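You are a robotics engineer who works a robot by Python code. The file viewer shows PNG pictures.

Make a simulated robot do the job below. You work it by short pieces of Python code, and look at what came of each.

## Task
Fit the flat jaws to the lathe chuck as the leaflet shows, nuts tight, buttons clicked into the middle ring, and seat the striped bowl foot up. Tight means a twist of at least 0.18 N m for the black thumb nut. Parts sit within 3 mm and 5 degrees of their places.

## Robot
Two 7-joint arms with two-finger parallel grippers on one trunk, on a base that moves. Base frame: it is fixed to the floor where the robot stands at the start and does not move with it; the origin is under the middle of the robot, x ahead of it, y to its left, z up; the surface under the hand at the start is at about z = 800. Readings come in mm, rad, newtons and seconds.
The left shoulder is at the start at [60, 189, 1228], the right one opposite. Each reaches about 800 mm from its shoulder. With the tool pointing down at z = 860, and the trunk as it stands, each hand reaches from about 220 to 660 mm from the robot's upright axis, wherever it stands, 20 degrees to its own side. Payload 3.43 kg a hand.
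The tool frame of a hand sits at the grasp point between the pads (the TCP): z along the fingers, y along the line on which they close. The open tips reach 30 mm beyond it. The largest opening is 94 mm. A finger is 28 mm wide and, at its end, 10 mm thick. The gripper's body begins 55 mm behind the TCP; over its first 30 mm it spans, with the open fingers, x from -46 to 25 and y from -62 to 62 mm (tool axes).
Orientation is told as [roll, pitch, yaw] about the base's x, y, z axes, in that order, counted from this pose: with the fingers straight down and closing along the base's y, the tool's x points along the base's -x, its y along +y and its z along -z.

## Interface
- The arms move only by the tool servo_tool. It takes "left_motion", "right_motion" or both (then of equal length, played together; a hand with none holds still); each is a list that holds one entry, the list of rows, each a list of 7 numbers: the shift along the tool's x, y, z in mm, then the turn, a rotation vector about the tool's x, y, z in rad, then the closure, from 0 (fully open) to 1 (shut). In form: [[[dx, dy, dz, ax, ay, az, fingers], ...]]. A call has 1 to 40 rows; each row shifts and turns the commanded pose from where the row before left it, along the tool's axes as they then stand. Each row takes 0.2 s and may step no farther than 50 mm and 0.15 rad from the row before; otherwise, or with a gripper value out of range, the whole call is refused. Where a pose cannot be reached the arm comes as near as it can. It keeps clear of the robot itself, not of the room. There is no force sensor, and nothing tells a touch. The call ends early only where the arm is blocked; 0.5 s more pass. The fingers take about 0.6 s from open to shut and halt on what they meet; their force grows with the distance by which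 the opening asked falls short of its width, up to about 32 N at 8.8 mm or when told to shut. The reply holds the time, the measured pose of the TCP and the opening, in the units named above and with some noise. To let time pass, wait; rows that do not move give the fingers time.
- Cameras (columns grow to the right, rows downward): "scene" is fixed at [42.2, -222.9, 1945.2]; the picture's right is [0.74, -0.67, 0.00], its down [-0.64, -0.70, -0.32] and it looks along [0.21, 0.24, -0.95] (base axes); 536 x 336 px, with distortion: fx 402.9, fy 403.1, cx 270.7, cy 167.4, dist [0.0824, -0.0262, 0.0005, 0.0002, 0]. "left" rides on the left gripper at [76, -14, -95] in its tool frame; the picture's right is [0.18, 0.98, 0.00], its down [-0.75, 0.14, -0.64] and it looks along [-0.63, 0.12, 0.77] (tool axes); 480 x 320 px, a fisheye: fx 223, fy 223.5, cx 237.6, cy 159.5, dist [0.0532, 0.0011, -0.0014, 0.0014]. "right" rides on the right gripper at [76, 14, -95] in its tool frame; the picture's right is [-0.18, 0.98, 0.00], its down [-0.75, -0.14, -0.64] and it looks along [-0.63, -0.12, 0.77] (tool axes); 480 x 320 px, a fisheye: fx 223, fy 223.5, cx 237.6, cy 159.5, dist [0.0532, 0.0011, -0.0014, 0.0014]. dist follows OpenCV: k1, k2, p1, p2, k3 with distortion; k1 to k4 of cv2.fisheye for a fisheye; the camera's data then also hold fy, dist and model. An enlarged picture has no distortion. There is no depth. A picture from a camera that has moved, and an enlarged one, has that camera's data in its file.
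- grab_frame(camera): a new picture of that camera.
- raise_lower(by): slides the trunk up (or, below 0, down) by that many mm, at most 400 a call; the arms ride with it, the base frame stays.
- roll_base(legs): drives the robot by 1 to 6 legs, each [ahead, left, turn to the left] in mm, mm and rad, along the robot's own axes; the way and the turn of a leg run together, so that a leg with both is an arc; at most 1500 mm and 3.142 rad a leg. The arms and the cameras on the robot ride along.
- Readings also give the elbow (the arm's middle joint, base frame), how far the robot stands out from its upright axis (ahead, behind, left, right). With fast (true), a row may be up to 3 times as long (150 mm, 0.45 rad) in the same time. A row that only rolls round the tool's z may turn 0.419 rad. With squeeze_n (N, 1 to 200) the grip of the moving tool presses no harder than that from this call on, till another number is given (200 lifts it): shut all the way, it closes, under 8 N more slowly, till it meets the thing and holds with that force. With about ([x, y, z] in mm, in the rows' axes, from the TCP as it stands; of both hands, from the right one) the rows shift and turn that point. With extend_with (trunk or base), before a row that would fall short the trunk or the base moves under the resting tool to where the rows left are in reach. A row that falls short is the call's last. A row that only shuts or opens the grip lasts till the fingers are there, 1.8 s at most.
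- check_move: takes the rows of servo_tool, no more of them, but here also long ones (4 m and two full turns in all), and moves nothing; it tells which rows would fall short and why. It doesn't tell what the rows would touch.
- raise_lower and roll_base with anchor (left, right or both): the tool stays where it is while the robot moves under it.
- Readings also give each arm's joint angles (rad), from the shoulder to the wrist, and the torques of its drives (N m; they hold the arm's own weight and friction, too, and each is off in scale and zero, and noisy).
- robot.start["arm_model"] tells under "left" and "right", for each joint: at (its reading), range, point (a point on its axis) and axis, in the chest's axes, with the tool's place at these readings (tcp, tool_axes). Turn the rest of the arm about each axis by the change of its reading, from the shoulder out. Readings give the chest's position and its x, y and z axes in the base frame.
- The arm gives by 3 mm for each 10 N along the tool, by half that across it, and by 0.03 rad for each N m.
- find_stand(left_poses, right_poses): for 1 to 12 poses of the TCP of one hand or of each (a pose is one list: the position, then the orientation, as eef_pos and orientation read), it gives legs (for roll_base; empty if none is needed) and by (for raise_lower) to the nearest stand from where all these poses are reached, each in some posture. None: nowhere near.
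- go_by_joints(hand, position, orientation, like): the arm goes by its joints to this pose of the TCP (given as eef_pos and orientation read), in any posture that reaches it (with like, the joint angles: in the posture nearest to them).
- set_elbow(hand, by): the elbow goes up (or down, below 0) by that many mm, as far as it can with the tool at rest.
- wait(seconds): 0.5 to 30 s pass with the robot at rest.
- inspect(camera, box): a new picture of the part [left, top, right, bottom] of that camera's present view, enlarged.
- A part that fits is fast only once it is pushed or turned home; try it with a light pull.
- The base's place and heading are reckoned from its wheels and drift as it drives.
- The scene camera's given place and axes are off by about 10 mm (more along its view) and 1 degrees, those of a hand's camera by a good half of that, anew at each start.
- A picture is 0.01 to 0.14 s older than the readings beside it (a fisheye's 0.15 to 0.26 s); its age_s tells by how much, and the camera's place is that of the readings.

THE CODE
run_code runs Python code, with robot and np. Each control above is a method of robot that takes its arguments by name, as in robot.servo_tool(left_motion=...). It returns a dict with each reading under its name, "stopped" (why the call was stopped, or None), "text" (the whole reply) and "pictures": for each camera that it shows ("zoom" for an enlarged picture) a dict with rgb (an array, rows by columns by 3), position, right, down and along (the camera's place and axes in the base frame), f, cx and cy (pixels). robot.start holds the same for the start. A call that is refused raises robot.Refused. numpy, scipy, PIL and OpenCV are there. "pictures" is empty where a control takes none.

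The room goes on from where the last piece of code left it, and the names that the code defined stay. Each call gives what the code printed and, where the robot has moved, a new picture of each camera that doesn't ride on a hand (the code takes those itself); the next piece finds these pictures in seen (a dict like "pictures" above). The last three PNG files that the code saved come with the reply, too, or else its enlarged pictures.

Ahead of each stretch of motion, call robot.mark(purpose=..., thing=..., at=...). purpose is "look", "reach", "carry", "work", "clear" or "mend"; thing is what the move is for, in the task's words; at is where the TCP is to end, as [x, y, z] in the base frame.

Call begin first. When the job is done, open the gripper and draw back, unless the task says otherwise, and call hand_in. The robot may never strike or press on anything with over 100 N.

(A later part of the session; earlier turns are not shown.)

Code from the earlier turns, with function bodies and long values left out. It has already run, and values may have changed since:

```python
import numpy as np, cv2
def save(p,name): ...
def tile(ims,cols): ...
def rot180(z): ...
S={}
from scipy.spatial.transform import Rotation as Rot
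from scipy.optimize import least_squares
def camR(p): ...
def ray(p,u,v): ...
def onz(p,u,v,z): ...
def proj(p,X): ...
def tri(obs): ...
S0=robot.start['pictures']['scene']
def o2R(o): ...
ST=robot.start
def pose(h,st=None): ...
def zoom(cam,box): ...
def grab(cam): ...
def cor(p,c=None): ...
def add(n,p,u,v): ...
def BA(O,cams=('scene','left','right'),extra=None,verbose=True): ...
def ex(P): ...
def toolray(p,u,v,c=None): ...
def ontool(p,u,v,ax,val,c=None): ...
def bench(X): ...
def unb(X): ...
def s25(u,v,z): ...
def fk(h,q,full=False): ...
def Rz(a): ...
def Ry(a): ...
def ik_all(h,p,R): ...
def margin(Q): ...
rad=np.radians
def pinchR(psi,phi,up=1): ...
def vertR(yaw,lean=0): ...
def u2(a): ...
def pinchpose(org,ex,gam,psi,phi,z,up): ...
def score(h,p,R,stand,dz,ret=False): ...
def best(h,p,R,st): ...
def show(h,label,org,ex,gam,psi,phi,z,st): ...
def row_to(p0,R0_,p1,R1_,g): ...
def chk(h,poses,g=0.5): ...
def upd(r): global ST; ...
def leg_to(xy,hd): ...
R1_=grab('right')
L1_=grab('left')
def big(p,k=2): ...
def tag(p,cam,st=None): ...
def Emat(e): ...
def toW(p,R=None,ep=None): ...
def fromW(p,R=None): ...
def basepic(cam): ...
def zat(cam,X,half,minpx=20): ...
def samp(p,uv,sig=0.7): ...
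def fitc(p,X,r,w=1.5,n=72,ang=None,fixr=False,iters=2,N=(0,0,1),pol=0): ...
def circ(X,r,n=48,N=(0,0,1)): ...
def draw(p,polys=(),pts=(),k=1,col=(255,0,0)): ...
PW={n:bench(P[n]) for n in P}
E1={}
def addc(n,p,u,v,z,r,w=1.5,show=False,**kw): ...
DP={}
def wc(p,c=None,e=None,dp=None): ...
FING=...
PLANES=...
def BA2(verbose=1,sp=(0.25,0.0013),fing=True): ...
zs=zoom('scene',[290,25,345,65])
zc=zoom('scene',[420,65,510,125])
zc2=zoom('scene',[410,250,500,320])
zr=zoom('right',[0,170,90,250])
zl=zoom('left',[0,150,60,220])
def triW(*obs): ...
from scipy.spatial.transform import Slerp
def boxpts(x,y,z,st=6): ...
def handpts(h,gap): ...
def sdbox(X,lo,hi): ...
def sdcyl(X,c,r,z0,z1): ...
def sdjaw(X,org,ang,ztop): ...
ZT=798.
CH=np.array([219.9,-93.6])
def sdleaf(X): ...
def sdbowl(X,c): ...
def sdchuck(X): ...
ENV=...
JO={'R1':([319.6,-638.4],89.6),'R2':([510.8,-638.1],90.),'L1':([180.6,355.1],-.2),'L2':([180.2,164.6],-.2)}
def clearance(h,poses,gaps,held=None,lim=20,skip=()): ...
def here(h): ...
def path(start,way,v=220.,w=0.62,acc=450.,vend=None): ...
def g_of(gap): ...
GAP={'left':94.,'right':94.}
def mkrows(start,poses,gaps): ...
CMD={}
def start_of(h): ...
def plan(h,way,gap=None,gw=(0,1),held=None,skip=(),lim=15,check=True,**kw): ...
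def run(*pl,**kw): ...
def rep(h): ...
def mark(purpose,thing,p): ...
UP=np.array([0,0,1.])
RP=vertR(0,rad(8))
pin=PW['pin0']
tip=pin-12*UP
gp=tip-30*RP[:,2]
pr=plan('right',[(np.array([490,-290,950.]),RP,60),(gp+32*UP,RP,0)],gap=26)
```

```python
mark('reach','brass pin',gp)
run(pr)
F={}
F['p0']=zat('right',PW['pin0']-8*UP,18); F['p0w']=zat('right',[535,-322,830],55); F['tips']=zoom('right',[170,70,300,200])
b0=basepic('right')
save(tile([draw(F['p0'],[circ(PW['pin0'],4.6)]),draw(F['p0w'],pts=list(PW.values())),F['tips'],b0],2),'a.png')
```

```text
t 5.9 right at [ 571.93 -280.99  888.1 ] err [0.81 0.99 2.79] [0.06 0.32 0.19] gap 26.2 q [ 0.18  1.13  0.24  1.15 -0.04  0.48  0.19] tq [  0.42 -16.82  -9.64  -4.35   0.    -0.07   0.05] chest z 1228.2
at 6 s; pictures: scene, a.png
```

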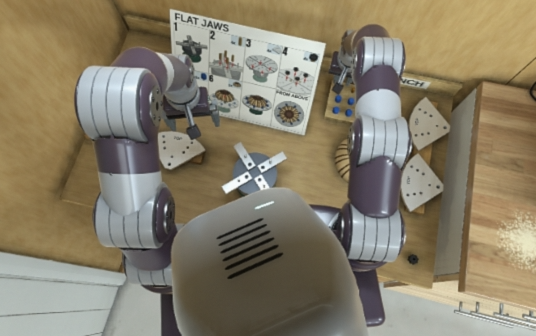

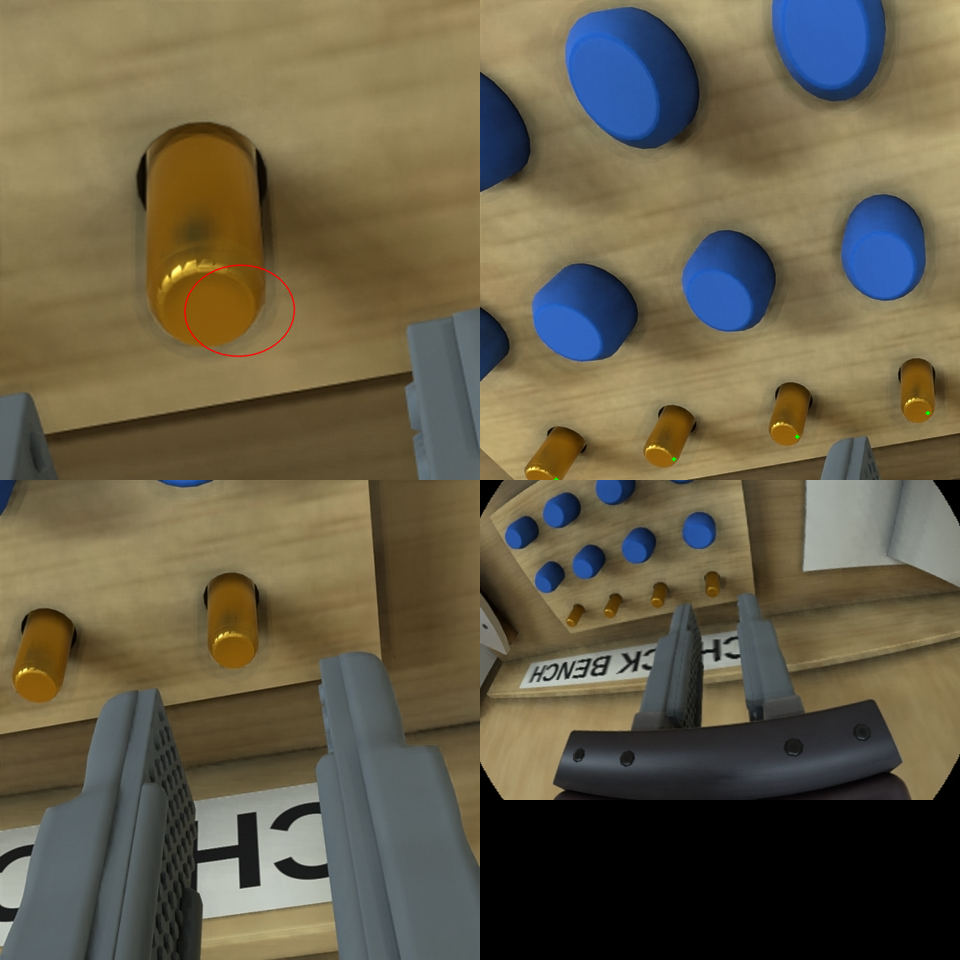

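```python
add('pin0',F['p0'],208,311);F['p0']['sig']=2
for n,uv in dict(pin0=(917,412),pin1=(786,435),pin2=(660,456)).items(): add(n,F['p0w'],uv[0]-480,uv[1])
for n,uv in dict(b10=(884,264),b11=(718,300),b12=(568,331),b01=(612,93)).items(): addc(n,F['p0w'],uv[0]-480,uv[1],835,7.3,show=True)
for n,uv,uv2 in [('b10',(826,714),(897,819)),('b00',(833,605),(878,733)),('b11',(659,701),(771,772)),('b01',(654,591),(743,683))]:
    addc(n,E1['rrack'],uv[0]-480,uv[1]-480,835,7.3,show=True); addc(n,E1['lrack'],uv2[0]-480,uv2[1]-480,835,7.3,show=True)
for n,uv in dict(b00=(697,198),b10=(709,140),b01=(762,212),b11=(773,153),b12=(838,167),b13=(904,181),b03=(894,240)).items(): addc(n,S['rack'],uv[0]-536,uv[1],835,7.3,show=True)
PLANES.append(['b%d%d'%(i,j) for i in(0,1) for j in range(4)])
F['t1']=zoom('right',[185,110,225,160]);F['t2']=zoom('right',[245,105,290,155])
save(tile([F['t1'],F['t2']],2),'a.png')
s=BA2(1)
print({n:PW[n] for n in PW if n[:3]=='pin' or n[0]=='b' or n[0]=='h'})
```

```text
b10 [ 533.43 -284.8   835.  ] r 7.83 rms 0.09 inl 0.64 [-1.83  3.54]
b11 [ 533.37 -325.26  835.  ] r 7.62 rms 0.07 inl 0.82 [1.75 1.52]
b12 [ 533.33 -365.9   835.  ] r 7.56 rms 0.08 inl 0.81 [-0.09  2.36]
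b01 [ 492.82 -325.29  835.  ] r 7.62 rms 0.07 inl 0.85 [ 2.77 -3.72]
b10 [ 535.46 -282.21  835.  ] r 7.56 rms 0.08 inl 0.81 [-1.67  1.72]
b10 [ 534.33 -281.96  835.  ] r 7.38 rms 0.09 inl 0.72 [-3.43  2.26]
b00 [ 495.13 -282.37  835.  ] r 7.74 rms 0.09 inl 0.86 [-3.06  0.95]
b00 [ 494.94 -282.37  835.  ] r 7.36 rms 0.10 inl 0.78 [-3.27  2.7 ]
b11 [ 535.66 -322.33  835.  ] r 7.50 rms 0.08 inl 0.88 [-0.87  0.81]
b11 [ 534.93 -322.2   835.  ] r 7.37 rms 0.08 inl 0.75 [-4.93  1.21]
b01 [ 495.29 -322.48  835.  ] r 7.74 rms 0.10 inl 0.78 [-1.77 -1.26]
b01 [ 495.48 -322.71  835.  ] r 7.51 rms 0.12 inl 0.54 [-5.53 -2.26]
b00 [ 494.7 -282.9  835. ] r 7.98 rms 0.09 inl 0.49 [ 1.32 -1.38]
b10 [ 534.99 -282.51  835.  ] r 7.66 rms 0.10 inl 0.62 [ 0.7  -1.99]
b01 [ 494.69 -323.12  835.  ] r 7.96 rms 0.10 inl 0.67 [ 2.13 -1.22]
b11 [ 535.44 -322.73  835.  ] r 7.61 rms 0.12 inl 0.54 [ 2.01 -1.75]
b12 [ 535.46 -362.78  835.  ] r 7.59 rms 0.10 inl 0.65 [ 2.19 -1.91]
b13 [ 535.54 -402.83  835.  ] r 7.53 rms 0.11 inl 0.64 [ 1.66 -2.08]
b03 [ 495.37 -403.24  835.  ] r 7.79 rms 0.08 inl 0.68 [ 2.2  -1.89]
scene [ 0.6   3.73 14.37] [-0.74  0.25  0.24] +- [1.73 2.16 1.81] [0.1  0.09 0.1 ]
left [ 0.9  -0.27 -7.78] [-0.25  0.13  0.01] +- [0.98 0.75 1.19] [0.06 0.08 0.1 ]
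right [-0.62 -1.77  9.24] [-0.58  0.12  0.54] +- [0.74 0.6  1.25] [0.07 0.07 0.09]
{1: array([-0.62, -0.06, -0.42])} cost 132.0 244
R2c1 [ 416.77 -542.45  830.62] [3.3 0.6 1.3]
{'batt_bot': array([ 232.73, -533.75,  800.11]), 'batt_top': array([ 232.79, -532.02,  821.23]), 'batt_top2': array([ 232.53, -581.07,  820.22]), 'hB': array([ 201.3 , -111.36,  900.75]), 'hA': array([ 237.89, -111.62,  900.61]), 'hD': array([238.23, -74.93, 900.57]), 'hC': array([201.57, -74.78, 900.73]), 'pin0': array([ 572.34, -282.42,  838.53]), 'pin1': array([ 572.04, -322.07,  838.44]), 'pin2': array([ 571.69, -361.82,  838.56]), 'pin3': array([ 571.5 , -401.77,  838.64]), 'bowltop': array([ 356.67, -393.44,  871.36]), 'b10': array([ 531.88, -282.35,  838.11]), 'b11': array([ 531.74, -322.12,  838.15]), 'b12': array([ 531.54, -362.08,  838.12]), 'b01': array([ 491.87, -322.06,  838.16]), 'b00': array([ 491.99, -282.26,  838.1 ]), 'b13': array([ 531.66, -402.01,  838.13]), 'b03': array([ 491.73, -402.2 ,  838.13])}
at 6 s; pictures: a.png
```

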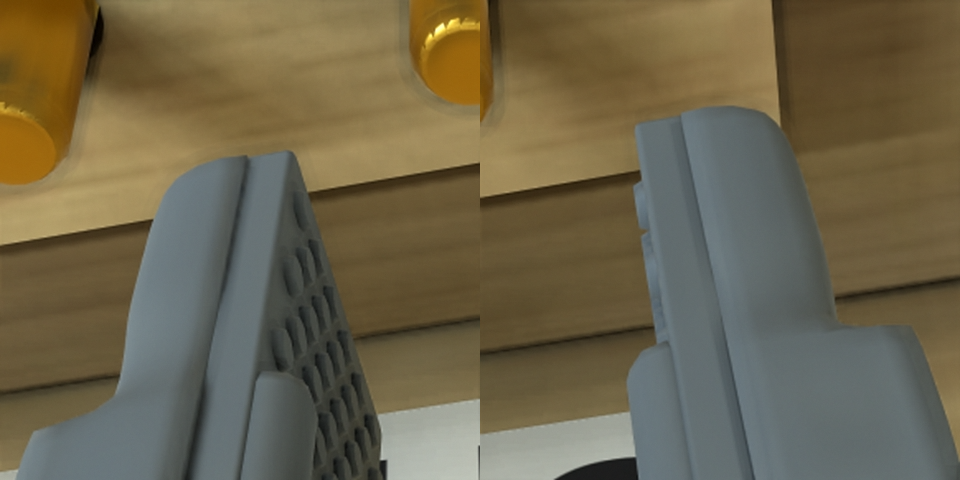

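```python
print(ontool(F['t1'],291,152,0,13),ontool(F['t2'],637-480,125,0,13),ontool(F['t1'],380,432,0,-13))
print(ontool(F['t1'],247,156,0,13),ontool(F['t2'],683-480,116,0,13))
ZT=800.;CH=np.mean([PW[n][:2] for n in('hA','hB','hC','hD')],0);print(CH)
print(onz(wc(F['p0']),208,311,838.5), fitc(F['p0'],onz(wc(F['p0']),202,181,820),5.8,1.0,ang=(60,300)))
def hereD(h):
    p,R=pose(h); dp=DP.get((h,ST['time_s']))
    if dp is not None: p=p+dp[:3]; R=Rot.from_rotvec(dp[3:]).as_matrix()@R
    return toW(p,R)
print(hereD('right'),here('right')[0])
```

```text
[ 13.   -14.35  29.7 ] [13.   13.66 29.57] [-13.   -14.03  28.41]
[ 13.   -17.74  30.28] [13.   16.95 29.67]
[219.75 -93.17]
[ 572.61 -282.33  838.5 ] (array([ 571.75, -282.33,  820.  ]), np.float64(5.747723248298171), np.float64(0.05836536160822058), np.float64(0.7916666666666666))
(array([ 572.86, -280.03,  888.03]), array([[-0.99, -0.  ,  0.13],
       [-0.  ,  1.  ,  0.  ],
       [-0.13,  0.  , -0.99]])) [ 572.83 -280.13  888.1 ]
at 6 s; pictures: none, as the robot has not moved
```

```python
def sync(h):
    CMD[h]=hereD(h)
def grip(h,gap,n=1,**kw):
    r=upd(robot.servo_tool(**{h+'_motion':[[[0,0,0,0,0,0,g_of(gap)]]*n]},**kw)); GAP[h]=gap; rep(h); return r
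def addgrip(pl,gap,n=1):
    pl['rows']+=[[0,0,0,0,0,0,g_of(gap)]]*n; pl['gap']=gap; return pl
sync('right')
pin=np.array([572.3,-282.35,838.5]); gp=pin-12*UP-30*RP[:,2]+0.35*RP[:,1]
pr=plan('right',[(gp+14*UP,RP,8),(gp,RP,0,60)],skip=('rackparts',),lim=10)
run(pr)
F['g0']=zoom('right',[205,105,275,175]); save(draw(F['g0'],[circ(pin,5),circ(pin-18.5*UP,5.75)],k=2),'a.png')
```

```text
right 3 rows; clearance {('finger', 'rack'): (5.6, 2)}
every row is in reach
t 7.0 right at [ 567.48 -282.83  855.7 ] err [-0.65 -0.83 -0.51] [-0.23 -0.31 -0.33] gap 26.2 q [ 0.18  1.2   0.26  1.12 -0.07  0.42  0.23] tq [  0.3  -16.83  -9.    -4.13  -0.01  -0.21   0.01] chest z 1228.2
at 7 s; pictures: scene, a.png
```

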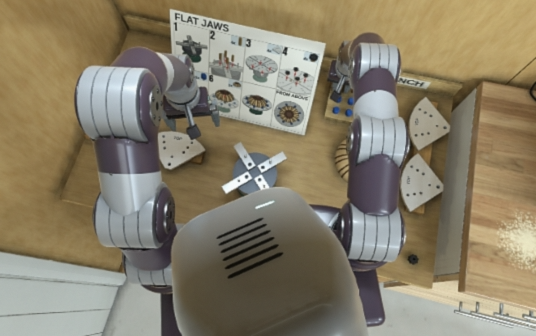

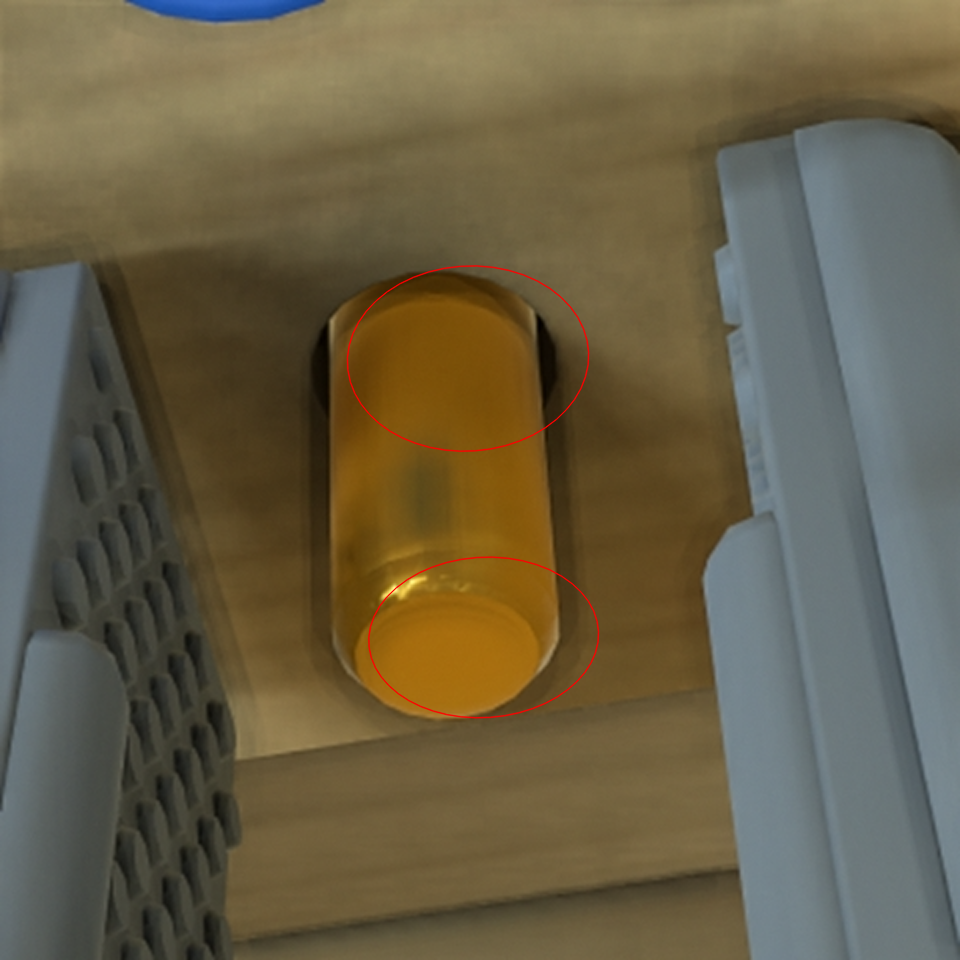

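```python
print(F['g0']['age_s'])
for i in range(4):
    r=upd(robot.wait(seconds=0.5)); rep('right')
    z=zoom('right',[205,105,275,175]); X=fitc(z,onz(wc(z),223,328,838.5),4,0.8); print(z['age_s'],X,proj(wc(z),X[0]))
X=fitc(F['g0'],onz(wc(F['g0']),223,328,838.5),4,0.8); print(X,proj(wc(F['g0']),X[0]))
```

```text
0.186
t 7.5 right at [ 567.53 -282.75  855.8 ] err [-0.59 -0.75 -0.41] [-0.23 -0.31 -0.33] gap 26.2 q [ 0.18  1.2   0.26  1.12 -0.07  0.42  0.23] tq [  0.64 -16.82  -9.47  -3.91   0.    -0.19   0.04] chest z 1228.2
0.163 (array([ 573.09, -283.72,  838.5 ]), np.float64(4.025246802749399), np.float64(0.0463726371580992), np.float64(0.7777777777777778)) [[226.16 326.07]]
t 8.0 right at [ 567.53 -282.75  855.9 ] err [-0.59 -0.75 -0.31] [-0.34 -0.36 -0.29] gap 26.2 q [ 0.18  1.2   0.26  1.12 -0.07  0.42  0.23] tq [  0.56 -16.54  -9.27  -4.06   0.05  -0.16   0.  ] chest z 1228.2
0.173 (array([ 573.06, -283.75,  838.5 ]), np.float64(4.012281206155877), np.float64(0.05115219645831056), np.float64(0.8055555555555556)) [[225.94 325.51]]
t 8.5 right at [ 567.53 -282.75  855.9 ] err [-0.59 -0.75 -0.31] [-0.34 -0.36 -0.29] gap 26.2 q [ 0.18  1.2   0.26  1.12 -0.07  0.42  0.23] tq [  0.66 -16.56  -9.38  -3.78   0.03  -0.17   0.01] chest z 1228.2
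0.182 (array([ 573.12, -283.74,  838.5 ]), np.float64(4.016211618178847), np.float64(0.05226336528083009), np.float64(0.8194444444444444)) [[226.01 325.1 ]]
t 9.0 right at [ 567.53 -282.75  855.9 ] err [-0.59 -0.75 -0.31] [-0.34 -0.36 -0.29] gap 26.2 q [ 0.18  1.2   0.26  1.12 -0.07  0.42  0.23] tq [  0.39 -16.51  -9.67  -4.01   0.03  -0.13   0.  ] chest z 1228.2
0.159 (array([ 573.13, -283.76,  838.5 ]), np.float64(4.006791179728441), np.float64(0.044212922604352355), np.float64(0.8194444444444444)) [[225.97 325.29]]
(array([ 572.95, -284.1 ,  838.5 ]), np.float64(4.0315631282848745), np.float64(0.04846604469677757), np.float64(0.7638888888888888)) [[223.13 327.61]]
at 9 s; pictures: scene, 126_zoom.png, 128_zoom.png, 130_zoom.png
```

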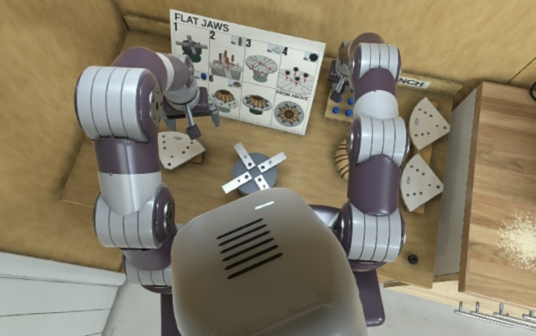

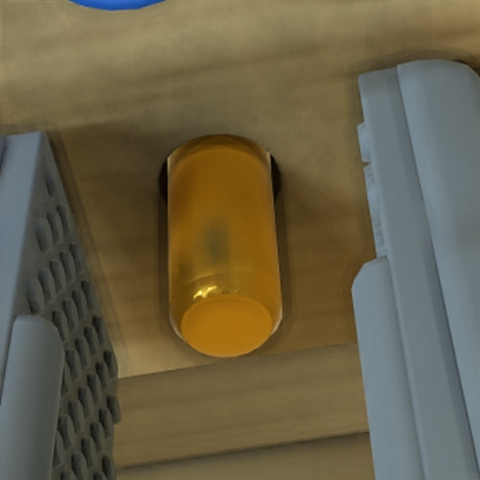

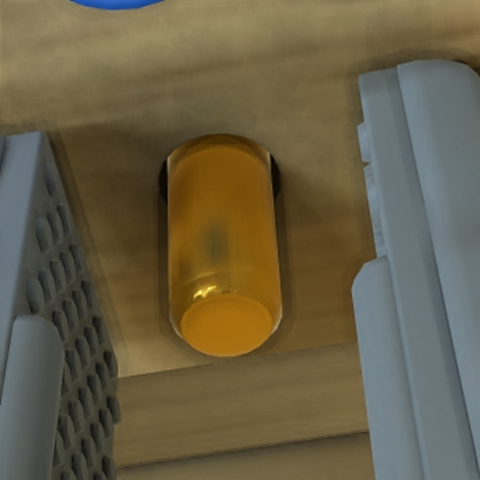

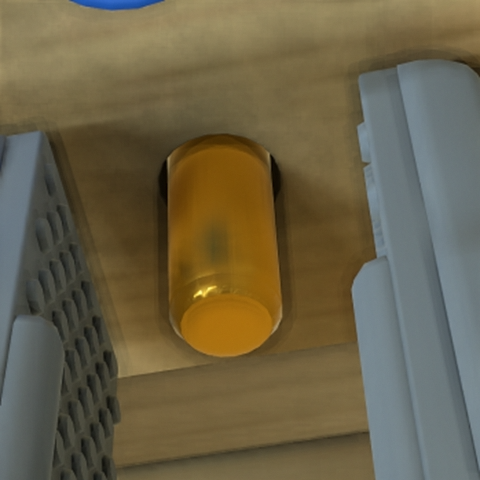

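```python
F['g0b']=z
grip('right',0,1)
F['g0c']=zoom('right',[205,105,275,175])
RL=vertR(rad(-20)); pL=np.array([226,112,990.])
pl=plan('left',[(pL,RL,0)],gap=34); addgrip(pl,34,1)
mark('look','lathe chuck',pL); run(pl)
F['lch']=zat('left',[220,-93,905],48)
save(tile([F['g0c'],draw(F['lch'],pts=list(PW.values())),basepic('left')],2),'a.png')
```

```text
t 9.6 right at [ 567.58 -283.03  855.7 ] err [-0.54 -1.03 -0.51] [-0.34 -0.36 -0.29] gap 8.6 q [ 0.18  1.2   0.26  1.11 -0.07  0.42  0.23] tq [  0.35 -16.77  -9.66  -4.03  -0.02  -0.16   0.03] chest z 1228.2
left 8 rows; clearance {}
every row is in reach
t 12.6 left at [226.43 115.19 989.7 ] err [ 0.43  3.19 -0.3 ] [ 0.02  0.05 -0.12] gap 34.0 q [ 0.04  0.4   0.49  1.98 -0.    0.27 -0.72] tq [ -0.34 -10.62  -7.42  -2.62  -0.09   0.06   0.  ] chest z 1228.2
at 13 s; pictures: scene, a.png
```

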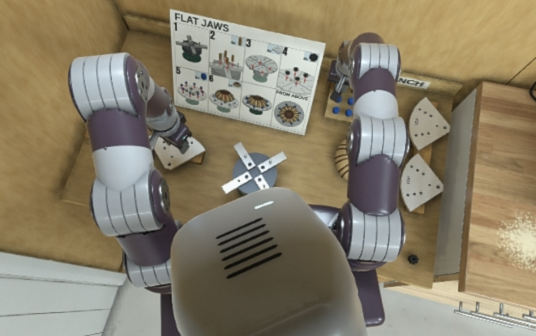

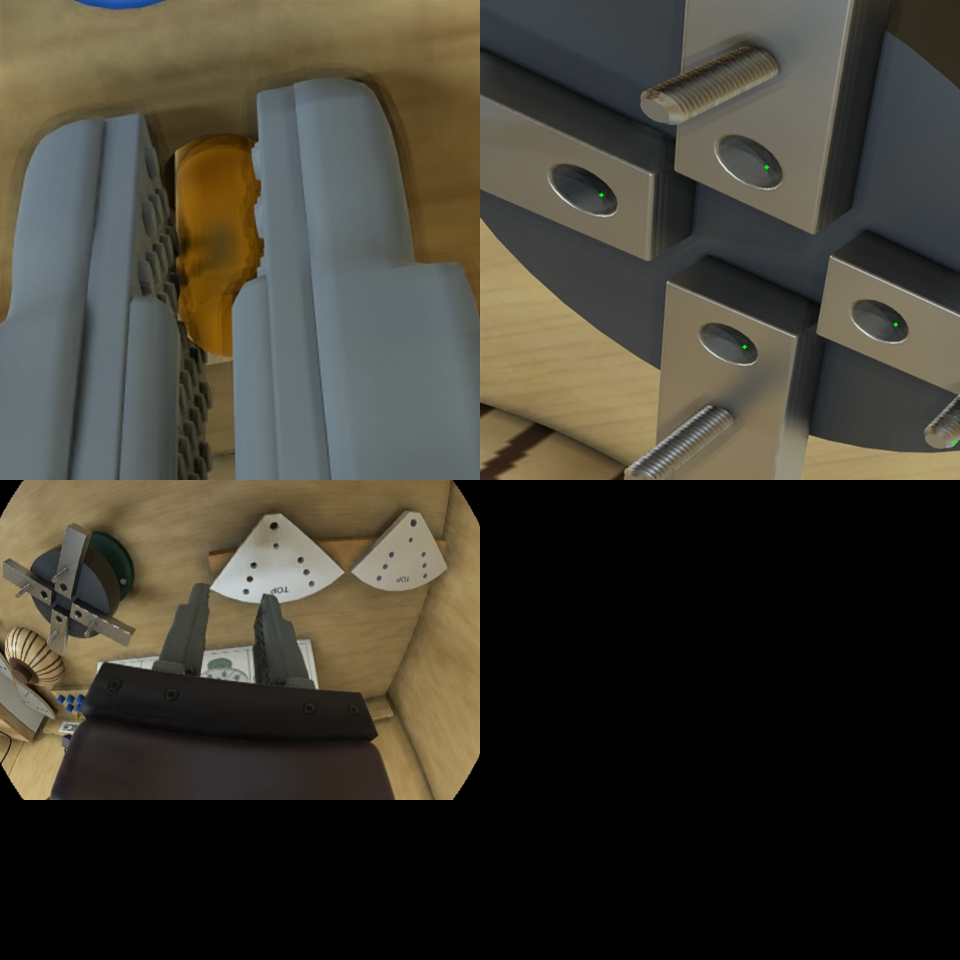

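```python
for n,uv in dict(hC=(748,162),hB=(583,190),hA=(728,344),hD=(879,321)).items(): addc(n,F['lch'],uv[0]-480,uv[1],900.7,5.3,show=True)
F['lL2']=zat('left',[250,163,830],60);F['lL1']=zat('left',[250,352,830],60)
def autoadd(p,names,rs,w=2.6,show=True):
    for n,r_ in zip(names,rs):
        uv=proj(wc(p),PW[n])[0]
        if 15<uv[0]<p['rgb'].shape[1]-15 and 15<uv[1]<p['rgb'].shape[0]-15:
            X,rr,rms,inl=fitc(p,PW[n],r_,w,iters=3)
            if inl>0.6 and abs(rr-r_)<0.3: add(n,p,*proj(wc(p),X)[0])
            if show: print(n,X-PW[n],round(rr,2),round(inl,2))
JN=['pin','stud','h1','h2','h3','h4','h5','h6'];JR=[5.35,3.6,4.25,4.25,4.25,4.25,4.25,4.25]
autoadd(F['lL2'],['L2'+n for n in JN],JR,w=3);autoadd(F['lL1'],['L1'+n for n in JN],JR,w=3)
FING+=[('right',F['t1'],(291,152),-14/47,1),('right',F['t2'],(637-480,125),14/47,1),('right',F['t1'],(380,432),-14/47,-1)]
add('pin0',F['g0b'],226,325.3);F['g0b']['sig']=2
s=BA2(1,sp=(0.6,0.002)); print({n:PW[n] for n in PW if n[0] in'ht'}); print(DP['left',ST['time_s']]*[1,1,1,57,57,57])
RC=vertR(rad(45),rad(8))
PINT=np.array([0,-0.35,30.])  # point of the pin's axis at the fingertips, tool frame
def tcp_for(X,R,off=PINT): return np.array(X,float)-R@off
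pinpts=np.array([PINT+RP.T@np.array([5*np.cos(a),5*np.sin(a),z]) for a in np.arange(0,6.28,.8) for z in(-20,-10,0)])
sync('right'); p0=CMD['right'][0]; tgt=tcp_for(PW['hD']+27*UP,RC)
pr=plan('right',[(p0+55*UP,CMD['right'][1],25,110),(np.array([430,-275,985.]),vertR(rad(12),rad(8)),90),(tgt+45*UP,RC,35),(tgt,RC,0,90)],held=pinpts,skip=('rackparts','rack'))
```

```text
hC [200.08 -77.14 900.7 ] r 5.45 rms 0.09 inl 0.89 [ 1.65 -0.6 ]
hB [ 199.85 -113.88  900.7 ] r 5.39 rms 0.08 inl 0.93 [ 0.7  -0.41]
hA [ 236.58 -114.26  900.7 ] r 5.37 rms 0.09 inl 0.99 [ 0.59 -0.64]
hD [236.84 -77.54 900.7 ] r 5.40 rms 0.08 inl 0.97 [ 0.58 -0.33]
L2pin [-1.24 -2.14  0.  ] 5.34 0.88
L2stud [-1.09 -2.13  0.  ] 3.64 0.94
L2h1 [-0.9  -2.25  0.  ] 4.32 0.99
L2h2 [-0.96 -2.21  0.  ] 4.3 1.0
L2h3 [-1.05 -2.17  0.  ] 4.29 1.0
L2h4 [-0.89 -1.87  0.  ] 4.31 0.92
L2h5 [-0.97 -1.93  0.  ] 4.28 0.97
L2h6 [-1.07 -1.94  0.  ] 4.28 0.97
L1pin [-1.4  -2.12  0.  ] 5.35 0.9
L1stud [-1.39 -1.97  0.  ] 3.54 0.88
L1h1 [-1.31 -1.85  0.  ] 4.21 0.82
L1h2 [-1.3  -1.91  0.  ] 4.29 0.86
L1h3 [-1.37 -2.02  0.  ] 4.3 0.81
L1h4 [-1.28 -1.81  0.  ] 4.23 0.79
L1h5 [-1.2  -1.76  0.  ] 4.22 0.79
L1h6 [-1.35 -1.94  0.  ] 4.2 0.86
scene [-1.35  3.44 15.11] [-0.73  0.17  0.33] +- [2.   2.4  2.07] [0.11 0.1  0.12]
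left [ 1.75  0.56 -8.36] [-0.24  0.13 -0.06] +- [0.79 0.69 1.14] [0.08 0.1  0.11]
right [ 0.03 -1.73  8.51] [-0.56  0.09  0.43] +- [0.72 0.57 1.11] [0.09 0.09 0.12]
{1: array([ 0.11,  0.93, -0.38])} cost 125.7 295
R2c1 [ 417.38 -541.78  831.51] [3.3 0.6 1.2]
{'hB': array([ 200.88, -110.66,  901.28]), 'hA': array([ 237.53, -110.93,  901.25]), 'hD': array([237.76, -74.25, 901.26]), 'hC': array([201.07, -74.05, 901.27]), 'tabcorner': array([  37.02, -628.6 ,  801.  ]), 'tB': array([ 183.11, -126.97,  924.38]), 'tA': array([ 254.41, -128.1 ,  924.35]), 'tD': array([254.95, -57.37, 924.51])}
[ 0.33  0.83 -0.28  0.01  0.08 -0.01]
right 16 rows; clearance {('finger', 'studs'): (9.7, 15), ('held', 'chuck'): (7.8, 15)}
every row is in reach
at 13 s; pictures: scene, 139_zoom.png, 140_zoom.png
```

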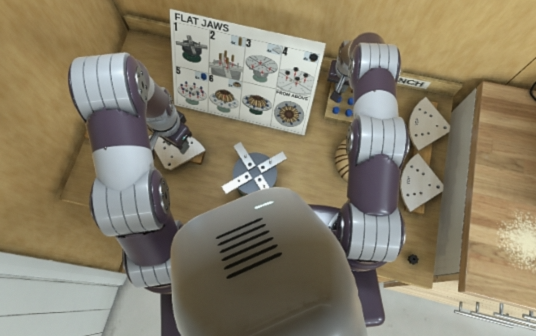

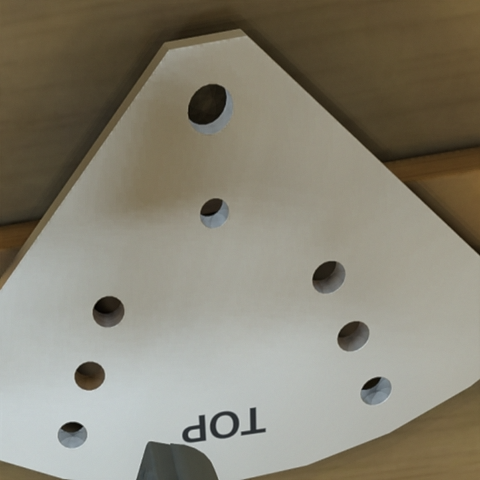

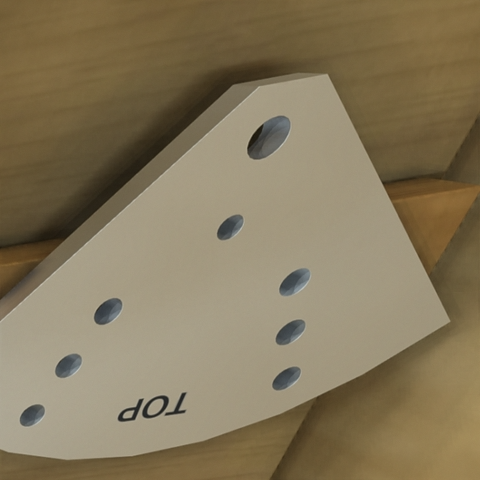

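```python
addgrip(pr,0,2)
mark('carry','brass pin',tgt); run(pr)
F['r1']=zat('right',PW['hD']+8*UP,17);F['l1']=zat('left',PW['hD']+8*UP,14);F['r1w']=zat('right',[220,-93,903],36)
save(tile([draw(F['r1'],[circ(PW['hD'],5.35)]),draw(F['l1'],[circ(PW['hD'],5.35)]),draw(F['r1w'],[circ(PW[n],5.35) for n in('hA','hB','hC','hD')])],2),'a.png')
```

```text
t 16.9 right at [234.32 -78.37 957.3 ] err [-0.24 -1.41 -0.67] [ 0.34 -0.02  0.1 ] gap 8.6 q [-0.69  0.31  0.81  1.8  -0.39  0.08  0.63] tq [  0.71 -10.28  -7.79  -3.02  -0.03  -0.09   0.07] chest z 1227.5
at 17 s; pictures: scene, a.png
```

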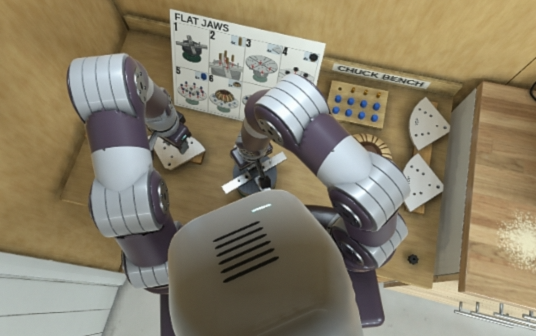

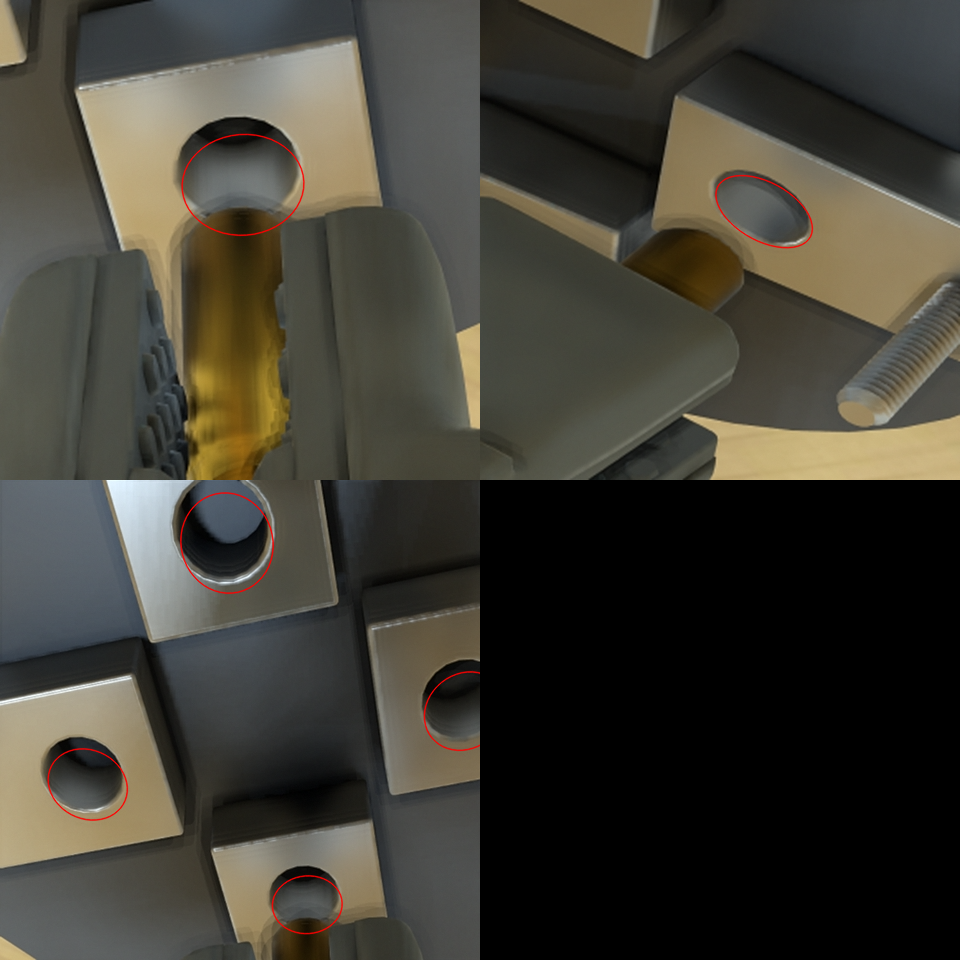

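```python
def localize(cam,items,sp=(1.0,0.003),show=True,w=2.2):
    "items: (picture, world point, radius, kw); sets the pose correction of that hand for the present time"
    key=(cam,items[0][0]['t'])
    for rnd in range(2):
        obs=[]
        for it in items:
            p,X,r_=it[:3]; kw=it[3] if len(it)>3 else {}
            uv=proj(wc(p),X)[0]
            if not(10<uv[0]<p['rgb'].shape[1]-10 and 10<uv[1]<p['rgb'].shape[0]-10): continue
            Xf,rr,rms,inl=fitc(p,X,r_,w if rnd==0 else 0.8,iters=3 if rnd==0 else 2,**kw)
            if inl>0.5 and abs(rr-r_)<0.4: obs.append((p,np.array(X,float),proj(wc(p),Xf)[0],rr))
        sg=np.r_[[sp[0]]*3,[sp[1]]*3]
        def res(x):
            r=[x]
            for p,X,uv,_ in obs:
                q=wc(p,dp=x*sg); d=proj(q,X)[0]-uv; mm=np.linalg.norm(X-q['position'])/q['f']; r.append(d/np.hypot(0.5,0.07/mm))
            return np.concatenate(r)
        s=least_squares(res,np.zeros(6),loss='soft_l1',f_scale=2); DP[key]=s.x*sg
    if show: print(cam,'loc n=%d'%len(obs),DP[key][:3],np.degrees(DP[key][3:]),'maxres %.1f'%(np.abs(s.fun[6:]).max() if obs else -1),'r',np.round([o[3] for o in obs],2))
    return obs
from scipy.spatial import ConvexHull
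def hull2(uv): return uv[ConvexHull(uv).vertices]
def sdpoly(Hh,pts):
    e=np.roll(Hh,-1,0)-Hh; nrm=np.stack([e[:,1],-e[:,0]],1); nrm/=np.linalg.norm(nrm,axis=1,keepdims=True)
    return (pts@nrm.T-(Hh*nrm).sum(1)).max(1)
def stack(X,ax,prof): return np.concatenate([circ(np.array(X)+z*ax,r_,36,ax)[:-1] for z,r_ in prof])
def fingerhulls(p,h):
    pp,R=hereD(h); w=ST[h+'_finger_gap']/2; q=wc(p); out=[]
    for s_ in(1,-1):
        for y1,z0,z1 in((w+10.6,0,30.5),(w+15.5,-50,5)):
            c=np.array([[x,s_*y-0.35*(h=='right'),z] for x in(-14.3,14.3) for y in(w+0.2,y1) for z in(z0,z1)]); out.append(hull2(proj(q,c@R.T+pp)))
    return out
def fitstack(pics,X,ax,profs,h,w=(2.0,1.2,0.7,0.5),tilt=0.0,prior=(3,3,3),mask=True,extra=None):
    X0=np.array(X,float); ax0=np.array(ax,float); x=np.zeros(5); tilt=max(tilt,1e-5)
    def model(x): 
        a=ax0+np.r_[x[3:5]*tilt,0]; return X0+x[:3]*prior,a/np.linalg.norm(a)
    for wi in w:
        data=[]
        for p in pics:
            q=wc(p); Xc,a=model(x); pxmm=q['f']/((Xc-q['position'])@q['along']); Hs=[hull2(proj(q,stack(Xc,a,pf))) for pf in profs]
            fh=fingerhulls(p,h) if mask else []
            for k,Hh in enumerate(Hs):
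                Hc=np.r_[Hh,Hh[:1]]; d=np.r_[0,np.cumsum(np.linalg.norm(np.diff(Hc,axis=0),axis=1))]; t=np.arange(0,d[-1],3.)
                pts=np.stack([np.interp(t,d,Hc[:,i]) for i in(0,1)],1); tg=np.roll(pts,-1,0)-np.roll(pts,1,0); nr=np.stack([tg[:,1],-tg[:,0]],1); nr/=np.linalg.norm(nr,axis=1,keepdims=True)
                ok=(pts>3).all(1)&(pts<np.array(p['rgb'].shape[1::-1])-4).all(1)
                for f_ in fh+[H2 for j,H2 in enumerate(Hs) if j!=k]: ok&=sdpoly(f_,pts)>0.5*pxmm
                pts,nr=pts[ok],nr[ok]
                if len(pts)<3: continue
                o=np.linspace(-wi,wi,41)*pxmm; v=samp(p,pts[:,None]+o[None,:,None]*nr[:,None]); v=np.sqrt(v+8)*20; g=np.nan_to_num(np.linalg.norm(np.gradient(v,axis=1),axis=2))
                kk=g[:,1:-1].argmax(1)+1; gm=g[np.arange(len(kk)),kk]; wt=np.sqrt(np.minimum(gm/(np.percentile(gm,60)+1e-9),1))
                data.append((p,q,k,pts+o[kk][:,None]*nr,wt,pxmm))
        def res(x):
            Xc,a=model(x); r=[x*0.3]+([extra(Xc,a)*0.3] if extra else [])
            for p,q,k,e,wt,pxmm in data: r.append(wt*sdpoly(hull2(proj(q,stack(Xc,a,profs[k]))),e)/pxmm/0.2)
            return np.concatenate(r)
        s=least_squares(res,x,loss='cauchy',f_scale=1.,diff_step=None,x_scale=1); x=s.x
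    Xc,a=model(x); ims=[]
    for p in pics:
        q=wc(p); im=p['rgb'].copy()
        for pf in profs: cv2.polylines(im,[np.round(hull2(proj(q,stack(Xc,a,pf)))*16).astype(np.int32)],True,(255,0,0),1,cv2.LINE_AA,4)
        for d_ in data:
            if d_[0] is p:
                for e in d_[3]: cv2.circle(im,(int(round(e[0])),int(round(e[1]))),1,(0,255,0),-1)
        ims.append(im)
    return Xc,a,ims,(np.abs(s.fun[5:])<1).mean()
HN=('hA','hB','hC','hD')
F['l1w']=zat('left',[220,-93,903],32)
localize('right',[(F['r1w'],PW[n],5.4) for n in HN]+[(F['r1'],PW['hD'],5.4)])
localize('left',[(F['l1w'],PW[n],5.4) for n in HN]+[(F['l1'],PW['hD'],5.4)])
pp,R=hereD('right'); ax=R@RP.T@UP; 
print(triW((F['r1'],237,250),(F['l1'],697-480,260)))
PINP=[[(0,4.0),(1,5),(29,5),(30,4)]]
Xc,a,ims,inl=fitstack([F['r1'],F['l1']],pp+R@PINT-16*ax,ax,PINP,'right',w=(2.5,1.5,1.0,0.6),tilt=0.01)
print(Xc,Xc-PW['hD'],a,inl,'tool',R.T@(Xc-pp), 'below tips',(pp+R@PINT-Xc))
save(tile(ims,2),'a.png')
```

```text
right loc n=4 [0.08 1.48 0.43] [ 0.09  0.01 -0.06] maxres 0.4 r [5.41 5.23 5.27 5.31]
left loc n=3 [0.33 0.28 0.21] [ 0.04 -0.05  0.03] maxres 0.3 r [5.4  5.33 5.33]
(array([237.86, -74.73, 912.87]), array([0.01, 0.01]))
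[237.94 -74.35 912.25] [ 0.18 -0.1  10.99] [0.01 0.01 1.  ] 0.9745762711864406 tool [ 2.71 -0.09 45.57] below tips [ 0.53  0.07 15.8 ]
at 17 s; pictures: a.png
```

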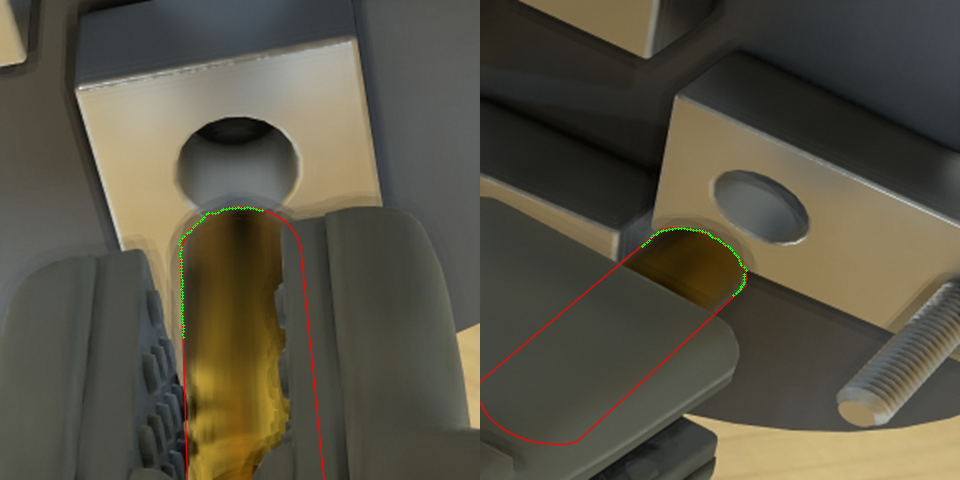

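```python
def rel(h,d,v=40,settle=1,dR=None,gap=None,check=False,acc=250.,**kw):
    p,R=start_of(h); R1=R if dR is None else dR@R
    pl=plan(h,[(p+np.array(d,float),R1,0,v)],gap=gap,check=check,acc=acc,**kw)
    return addgrip(pl,pl['gap'],settle)
sync('right')
d=PW['hD']-Xc
run(rel('right',[d[0],d[1],-18],v=25))
def looktool(h='right'):
    p,R=here(h); return zat(h,p+R@[0,0,36],17)
save(tile([looktool(),zat('left',PW['hD']+8*UP,16)],2),'a.png')
```

```text
t 18.1 right at [235.03 -78.75 937.9 ] err [-0.03 -1.65 -1.83] [-0.08  0.04  0.18] gap 8.6 q [-0.69  0.3   0.92  1.7  -0.44  0.07  0.68] tq [ 0.78 -9.9  -7.26 -2.38 -0.04  0.01 -0.01] chest z 1227.5
at 18 s; pictures: scene, a.png
```

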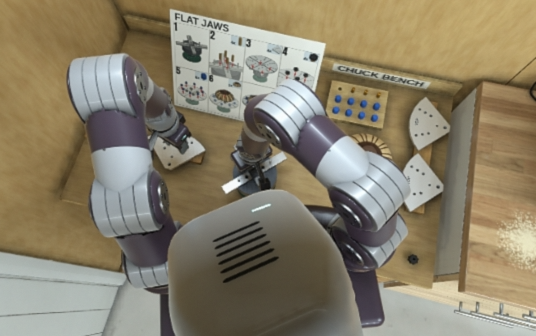

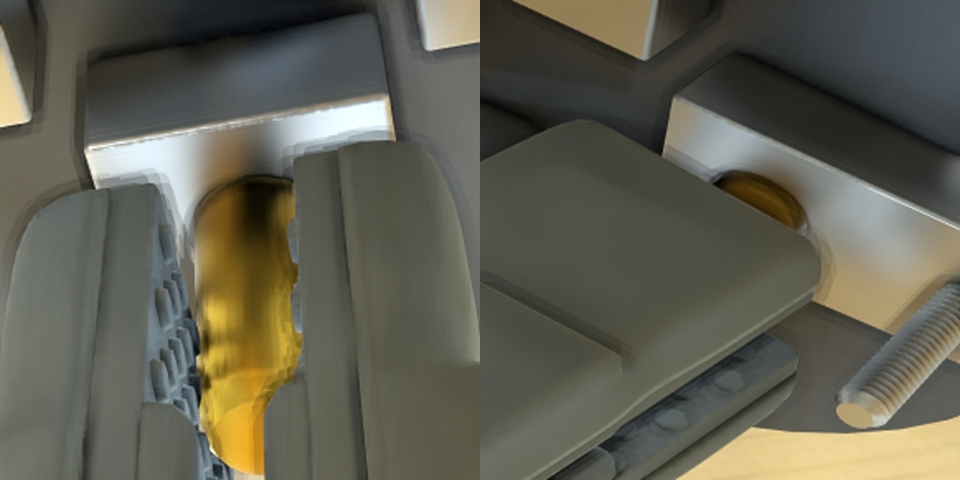

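```python
def locR(names=HN,show=True,r=5.3):
    z=zat('right',[220,-93,903],36); return localize('right',[(z,PW[n],r) for n in names],show=show,sp=(1.5,0.003)),z
locR(('hA','hB','hC')); print('true',hereD('right')[0],'cmd',CMD['right'][0])
mark('work','brass pin',CMD['right'][0]-4*UP)
run(rel('right',[0,0,-7.5],v=15))
o,z=locR(('hA','hB','hC')); print('true',hereD('right')[0],'cmd',CMD['right'][0])
save(tile([looktool(),zat('left',PW['hD']+8*UP,16),z],2),'a.png')
```

```text
right loc n=3 [-0.34 -0.22  0.27] [-0.02 -0.03 -0.1 ] maxres 0.8 r [5.37 5.5  5.25]
true [234.63 -78.73 938.17] cmd [235.06 -77.1  939.73]
t 18.9 right at [233.3  -78.26 935.1 ] err [-1.76 -1.15  2.87] [-0.16 -0.2   0.09] gap 8.6 q [-0.69  0.3   0.96  1.67 -0.46  0.07  0.7 ] tq [ 0.27 -6.83 -4.78 -1.82 -0.04 -0.08  0.1 ] chest z 1228.4
right loc n=3 [ 0.15  0.82 -2.  ] [ 0.   -0.04 -0.15] maxres 1.1 r [5.45 5.51 5.29]
true [233.89 -77.67 933.1 ] cmd [235.06 -77.1  932.23]
at 19 s; pictures: scene, a.png
```

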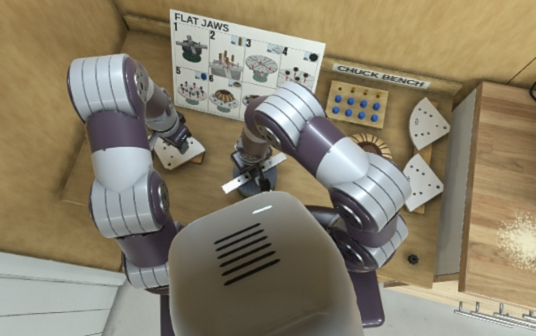

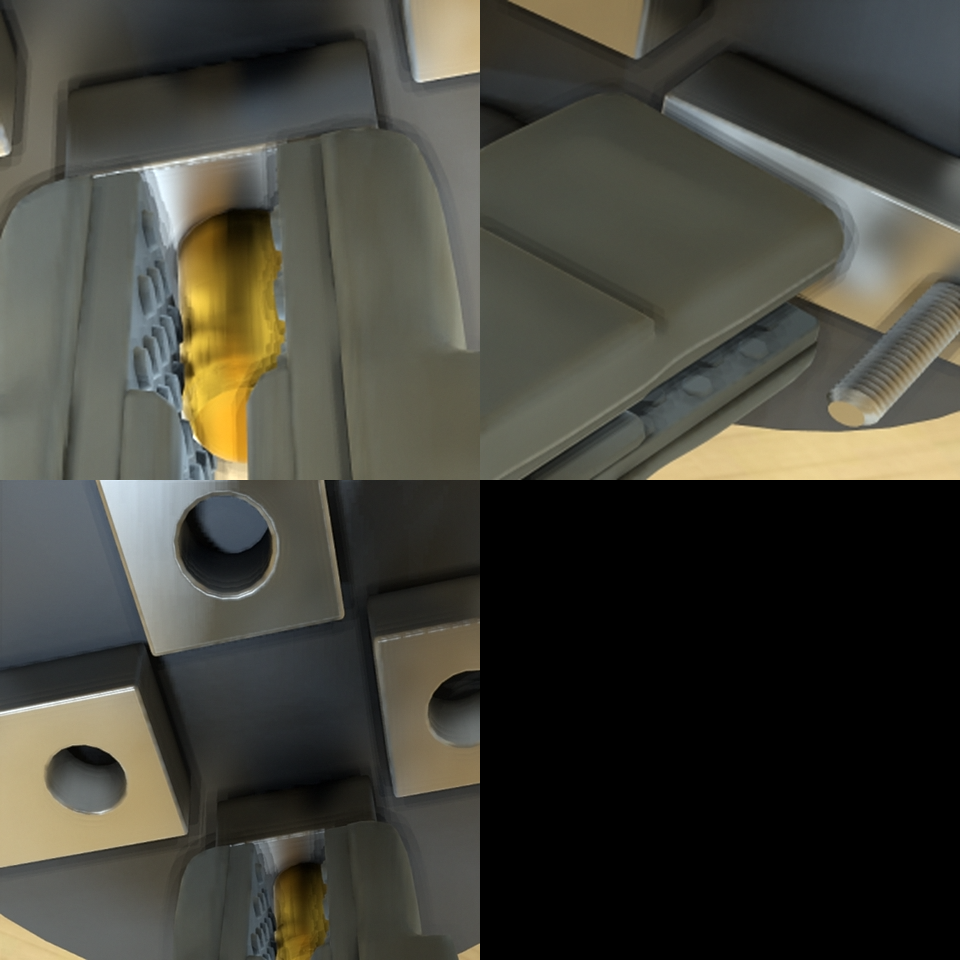

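```python
zb=zat('right',PW['hB']-5*UP,10); zs_=zat('left',PW['hC']+[8,-8,-5],16)
save(tile([draw(zb,[circ(PW['hB']-d*UP,5.2) for d in(0,10,12,14,16)],k=2),draw(zs_,[np.array([np.r_[CH_:=np.mean([PW[n][:2] for n in HN],0),0]+Rz(rad(135))@[15,y,0]+[0,0,901.26-d] for y in(-12,12)]) for d in(0,10,12,14)],k=2)],2),'a.png')
```

```text
at 19 s; pictures: a.png
```

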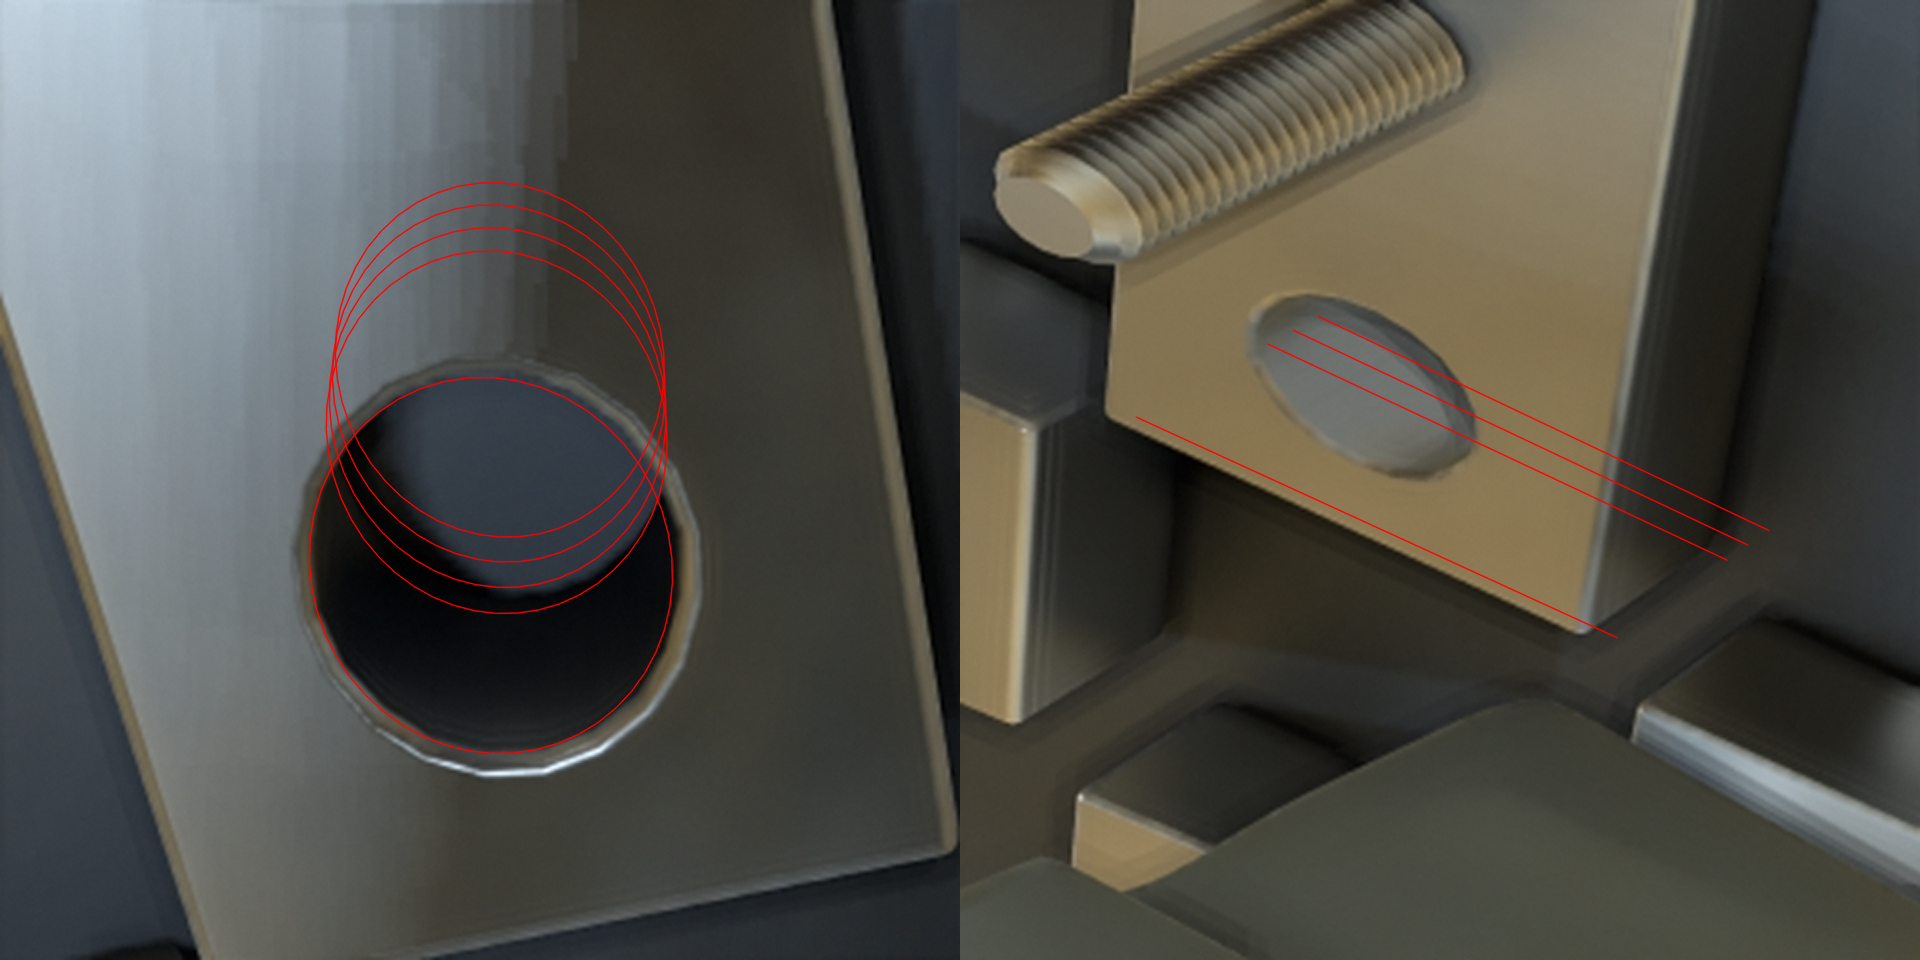

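```python
l_before=zat('left',PW['hD']+8*UP,16)
run(rel('right',[0,0,5.0],v=15,settle=2))
l_after=zat('left',PW['hD']+8*UP,16)
save(tile([looktool(),l_before,l_after],2),'a.png')
```

```text
t 19.8 right at [233.91 -77.22 936.8 ] err [-1.15 -0.11 -0.43] [-0.12  0.08  0.06] gap 8.6 q [-0.69  0.3   0.94  1.69 -0.45  0.07  0.69] tq [ 0.6  -9.28 -8.   -2.09  0.1   0.01  0.01] chest z 1228.1
at 20 s; pictures: scene, a.png
```

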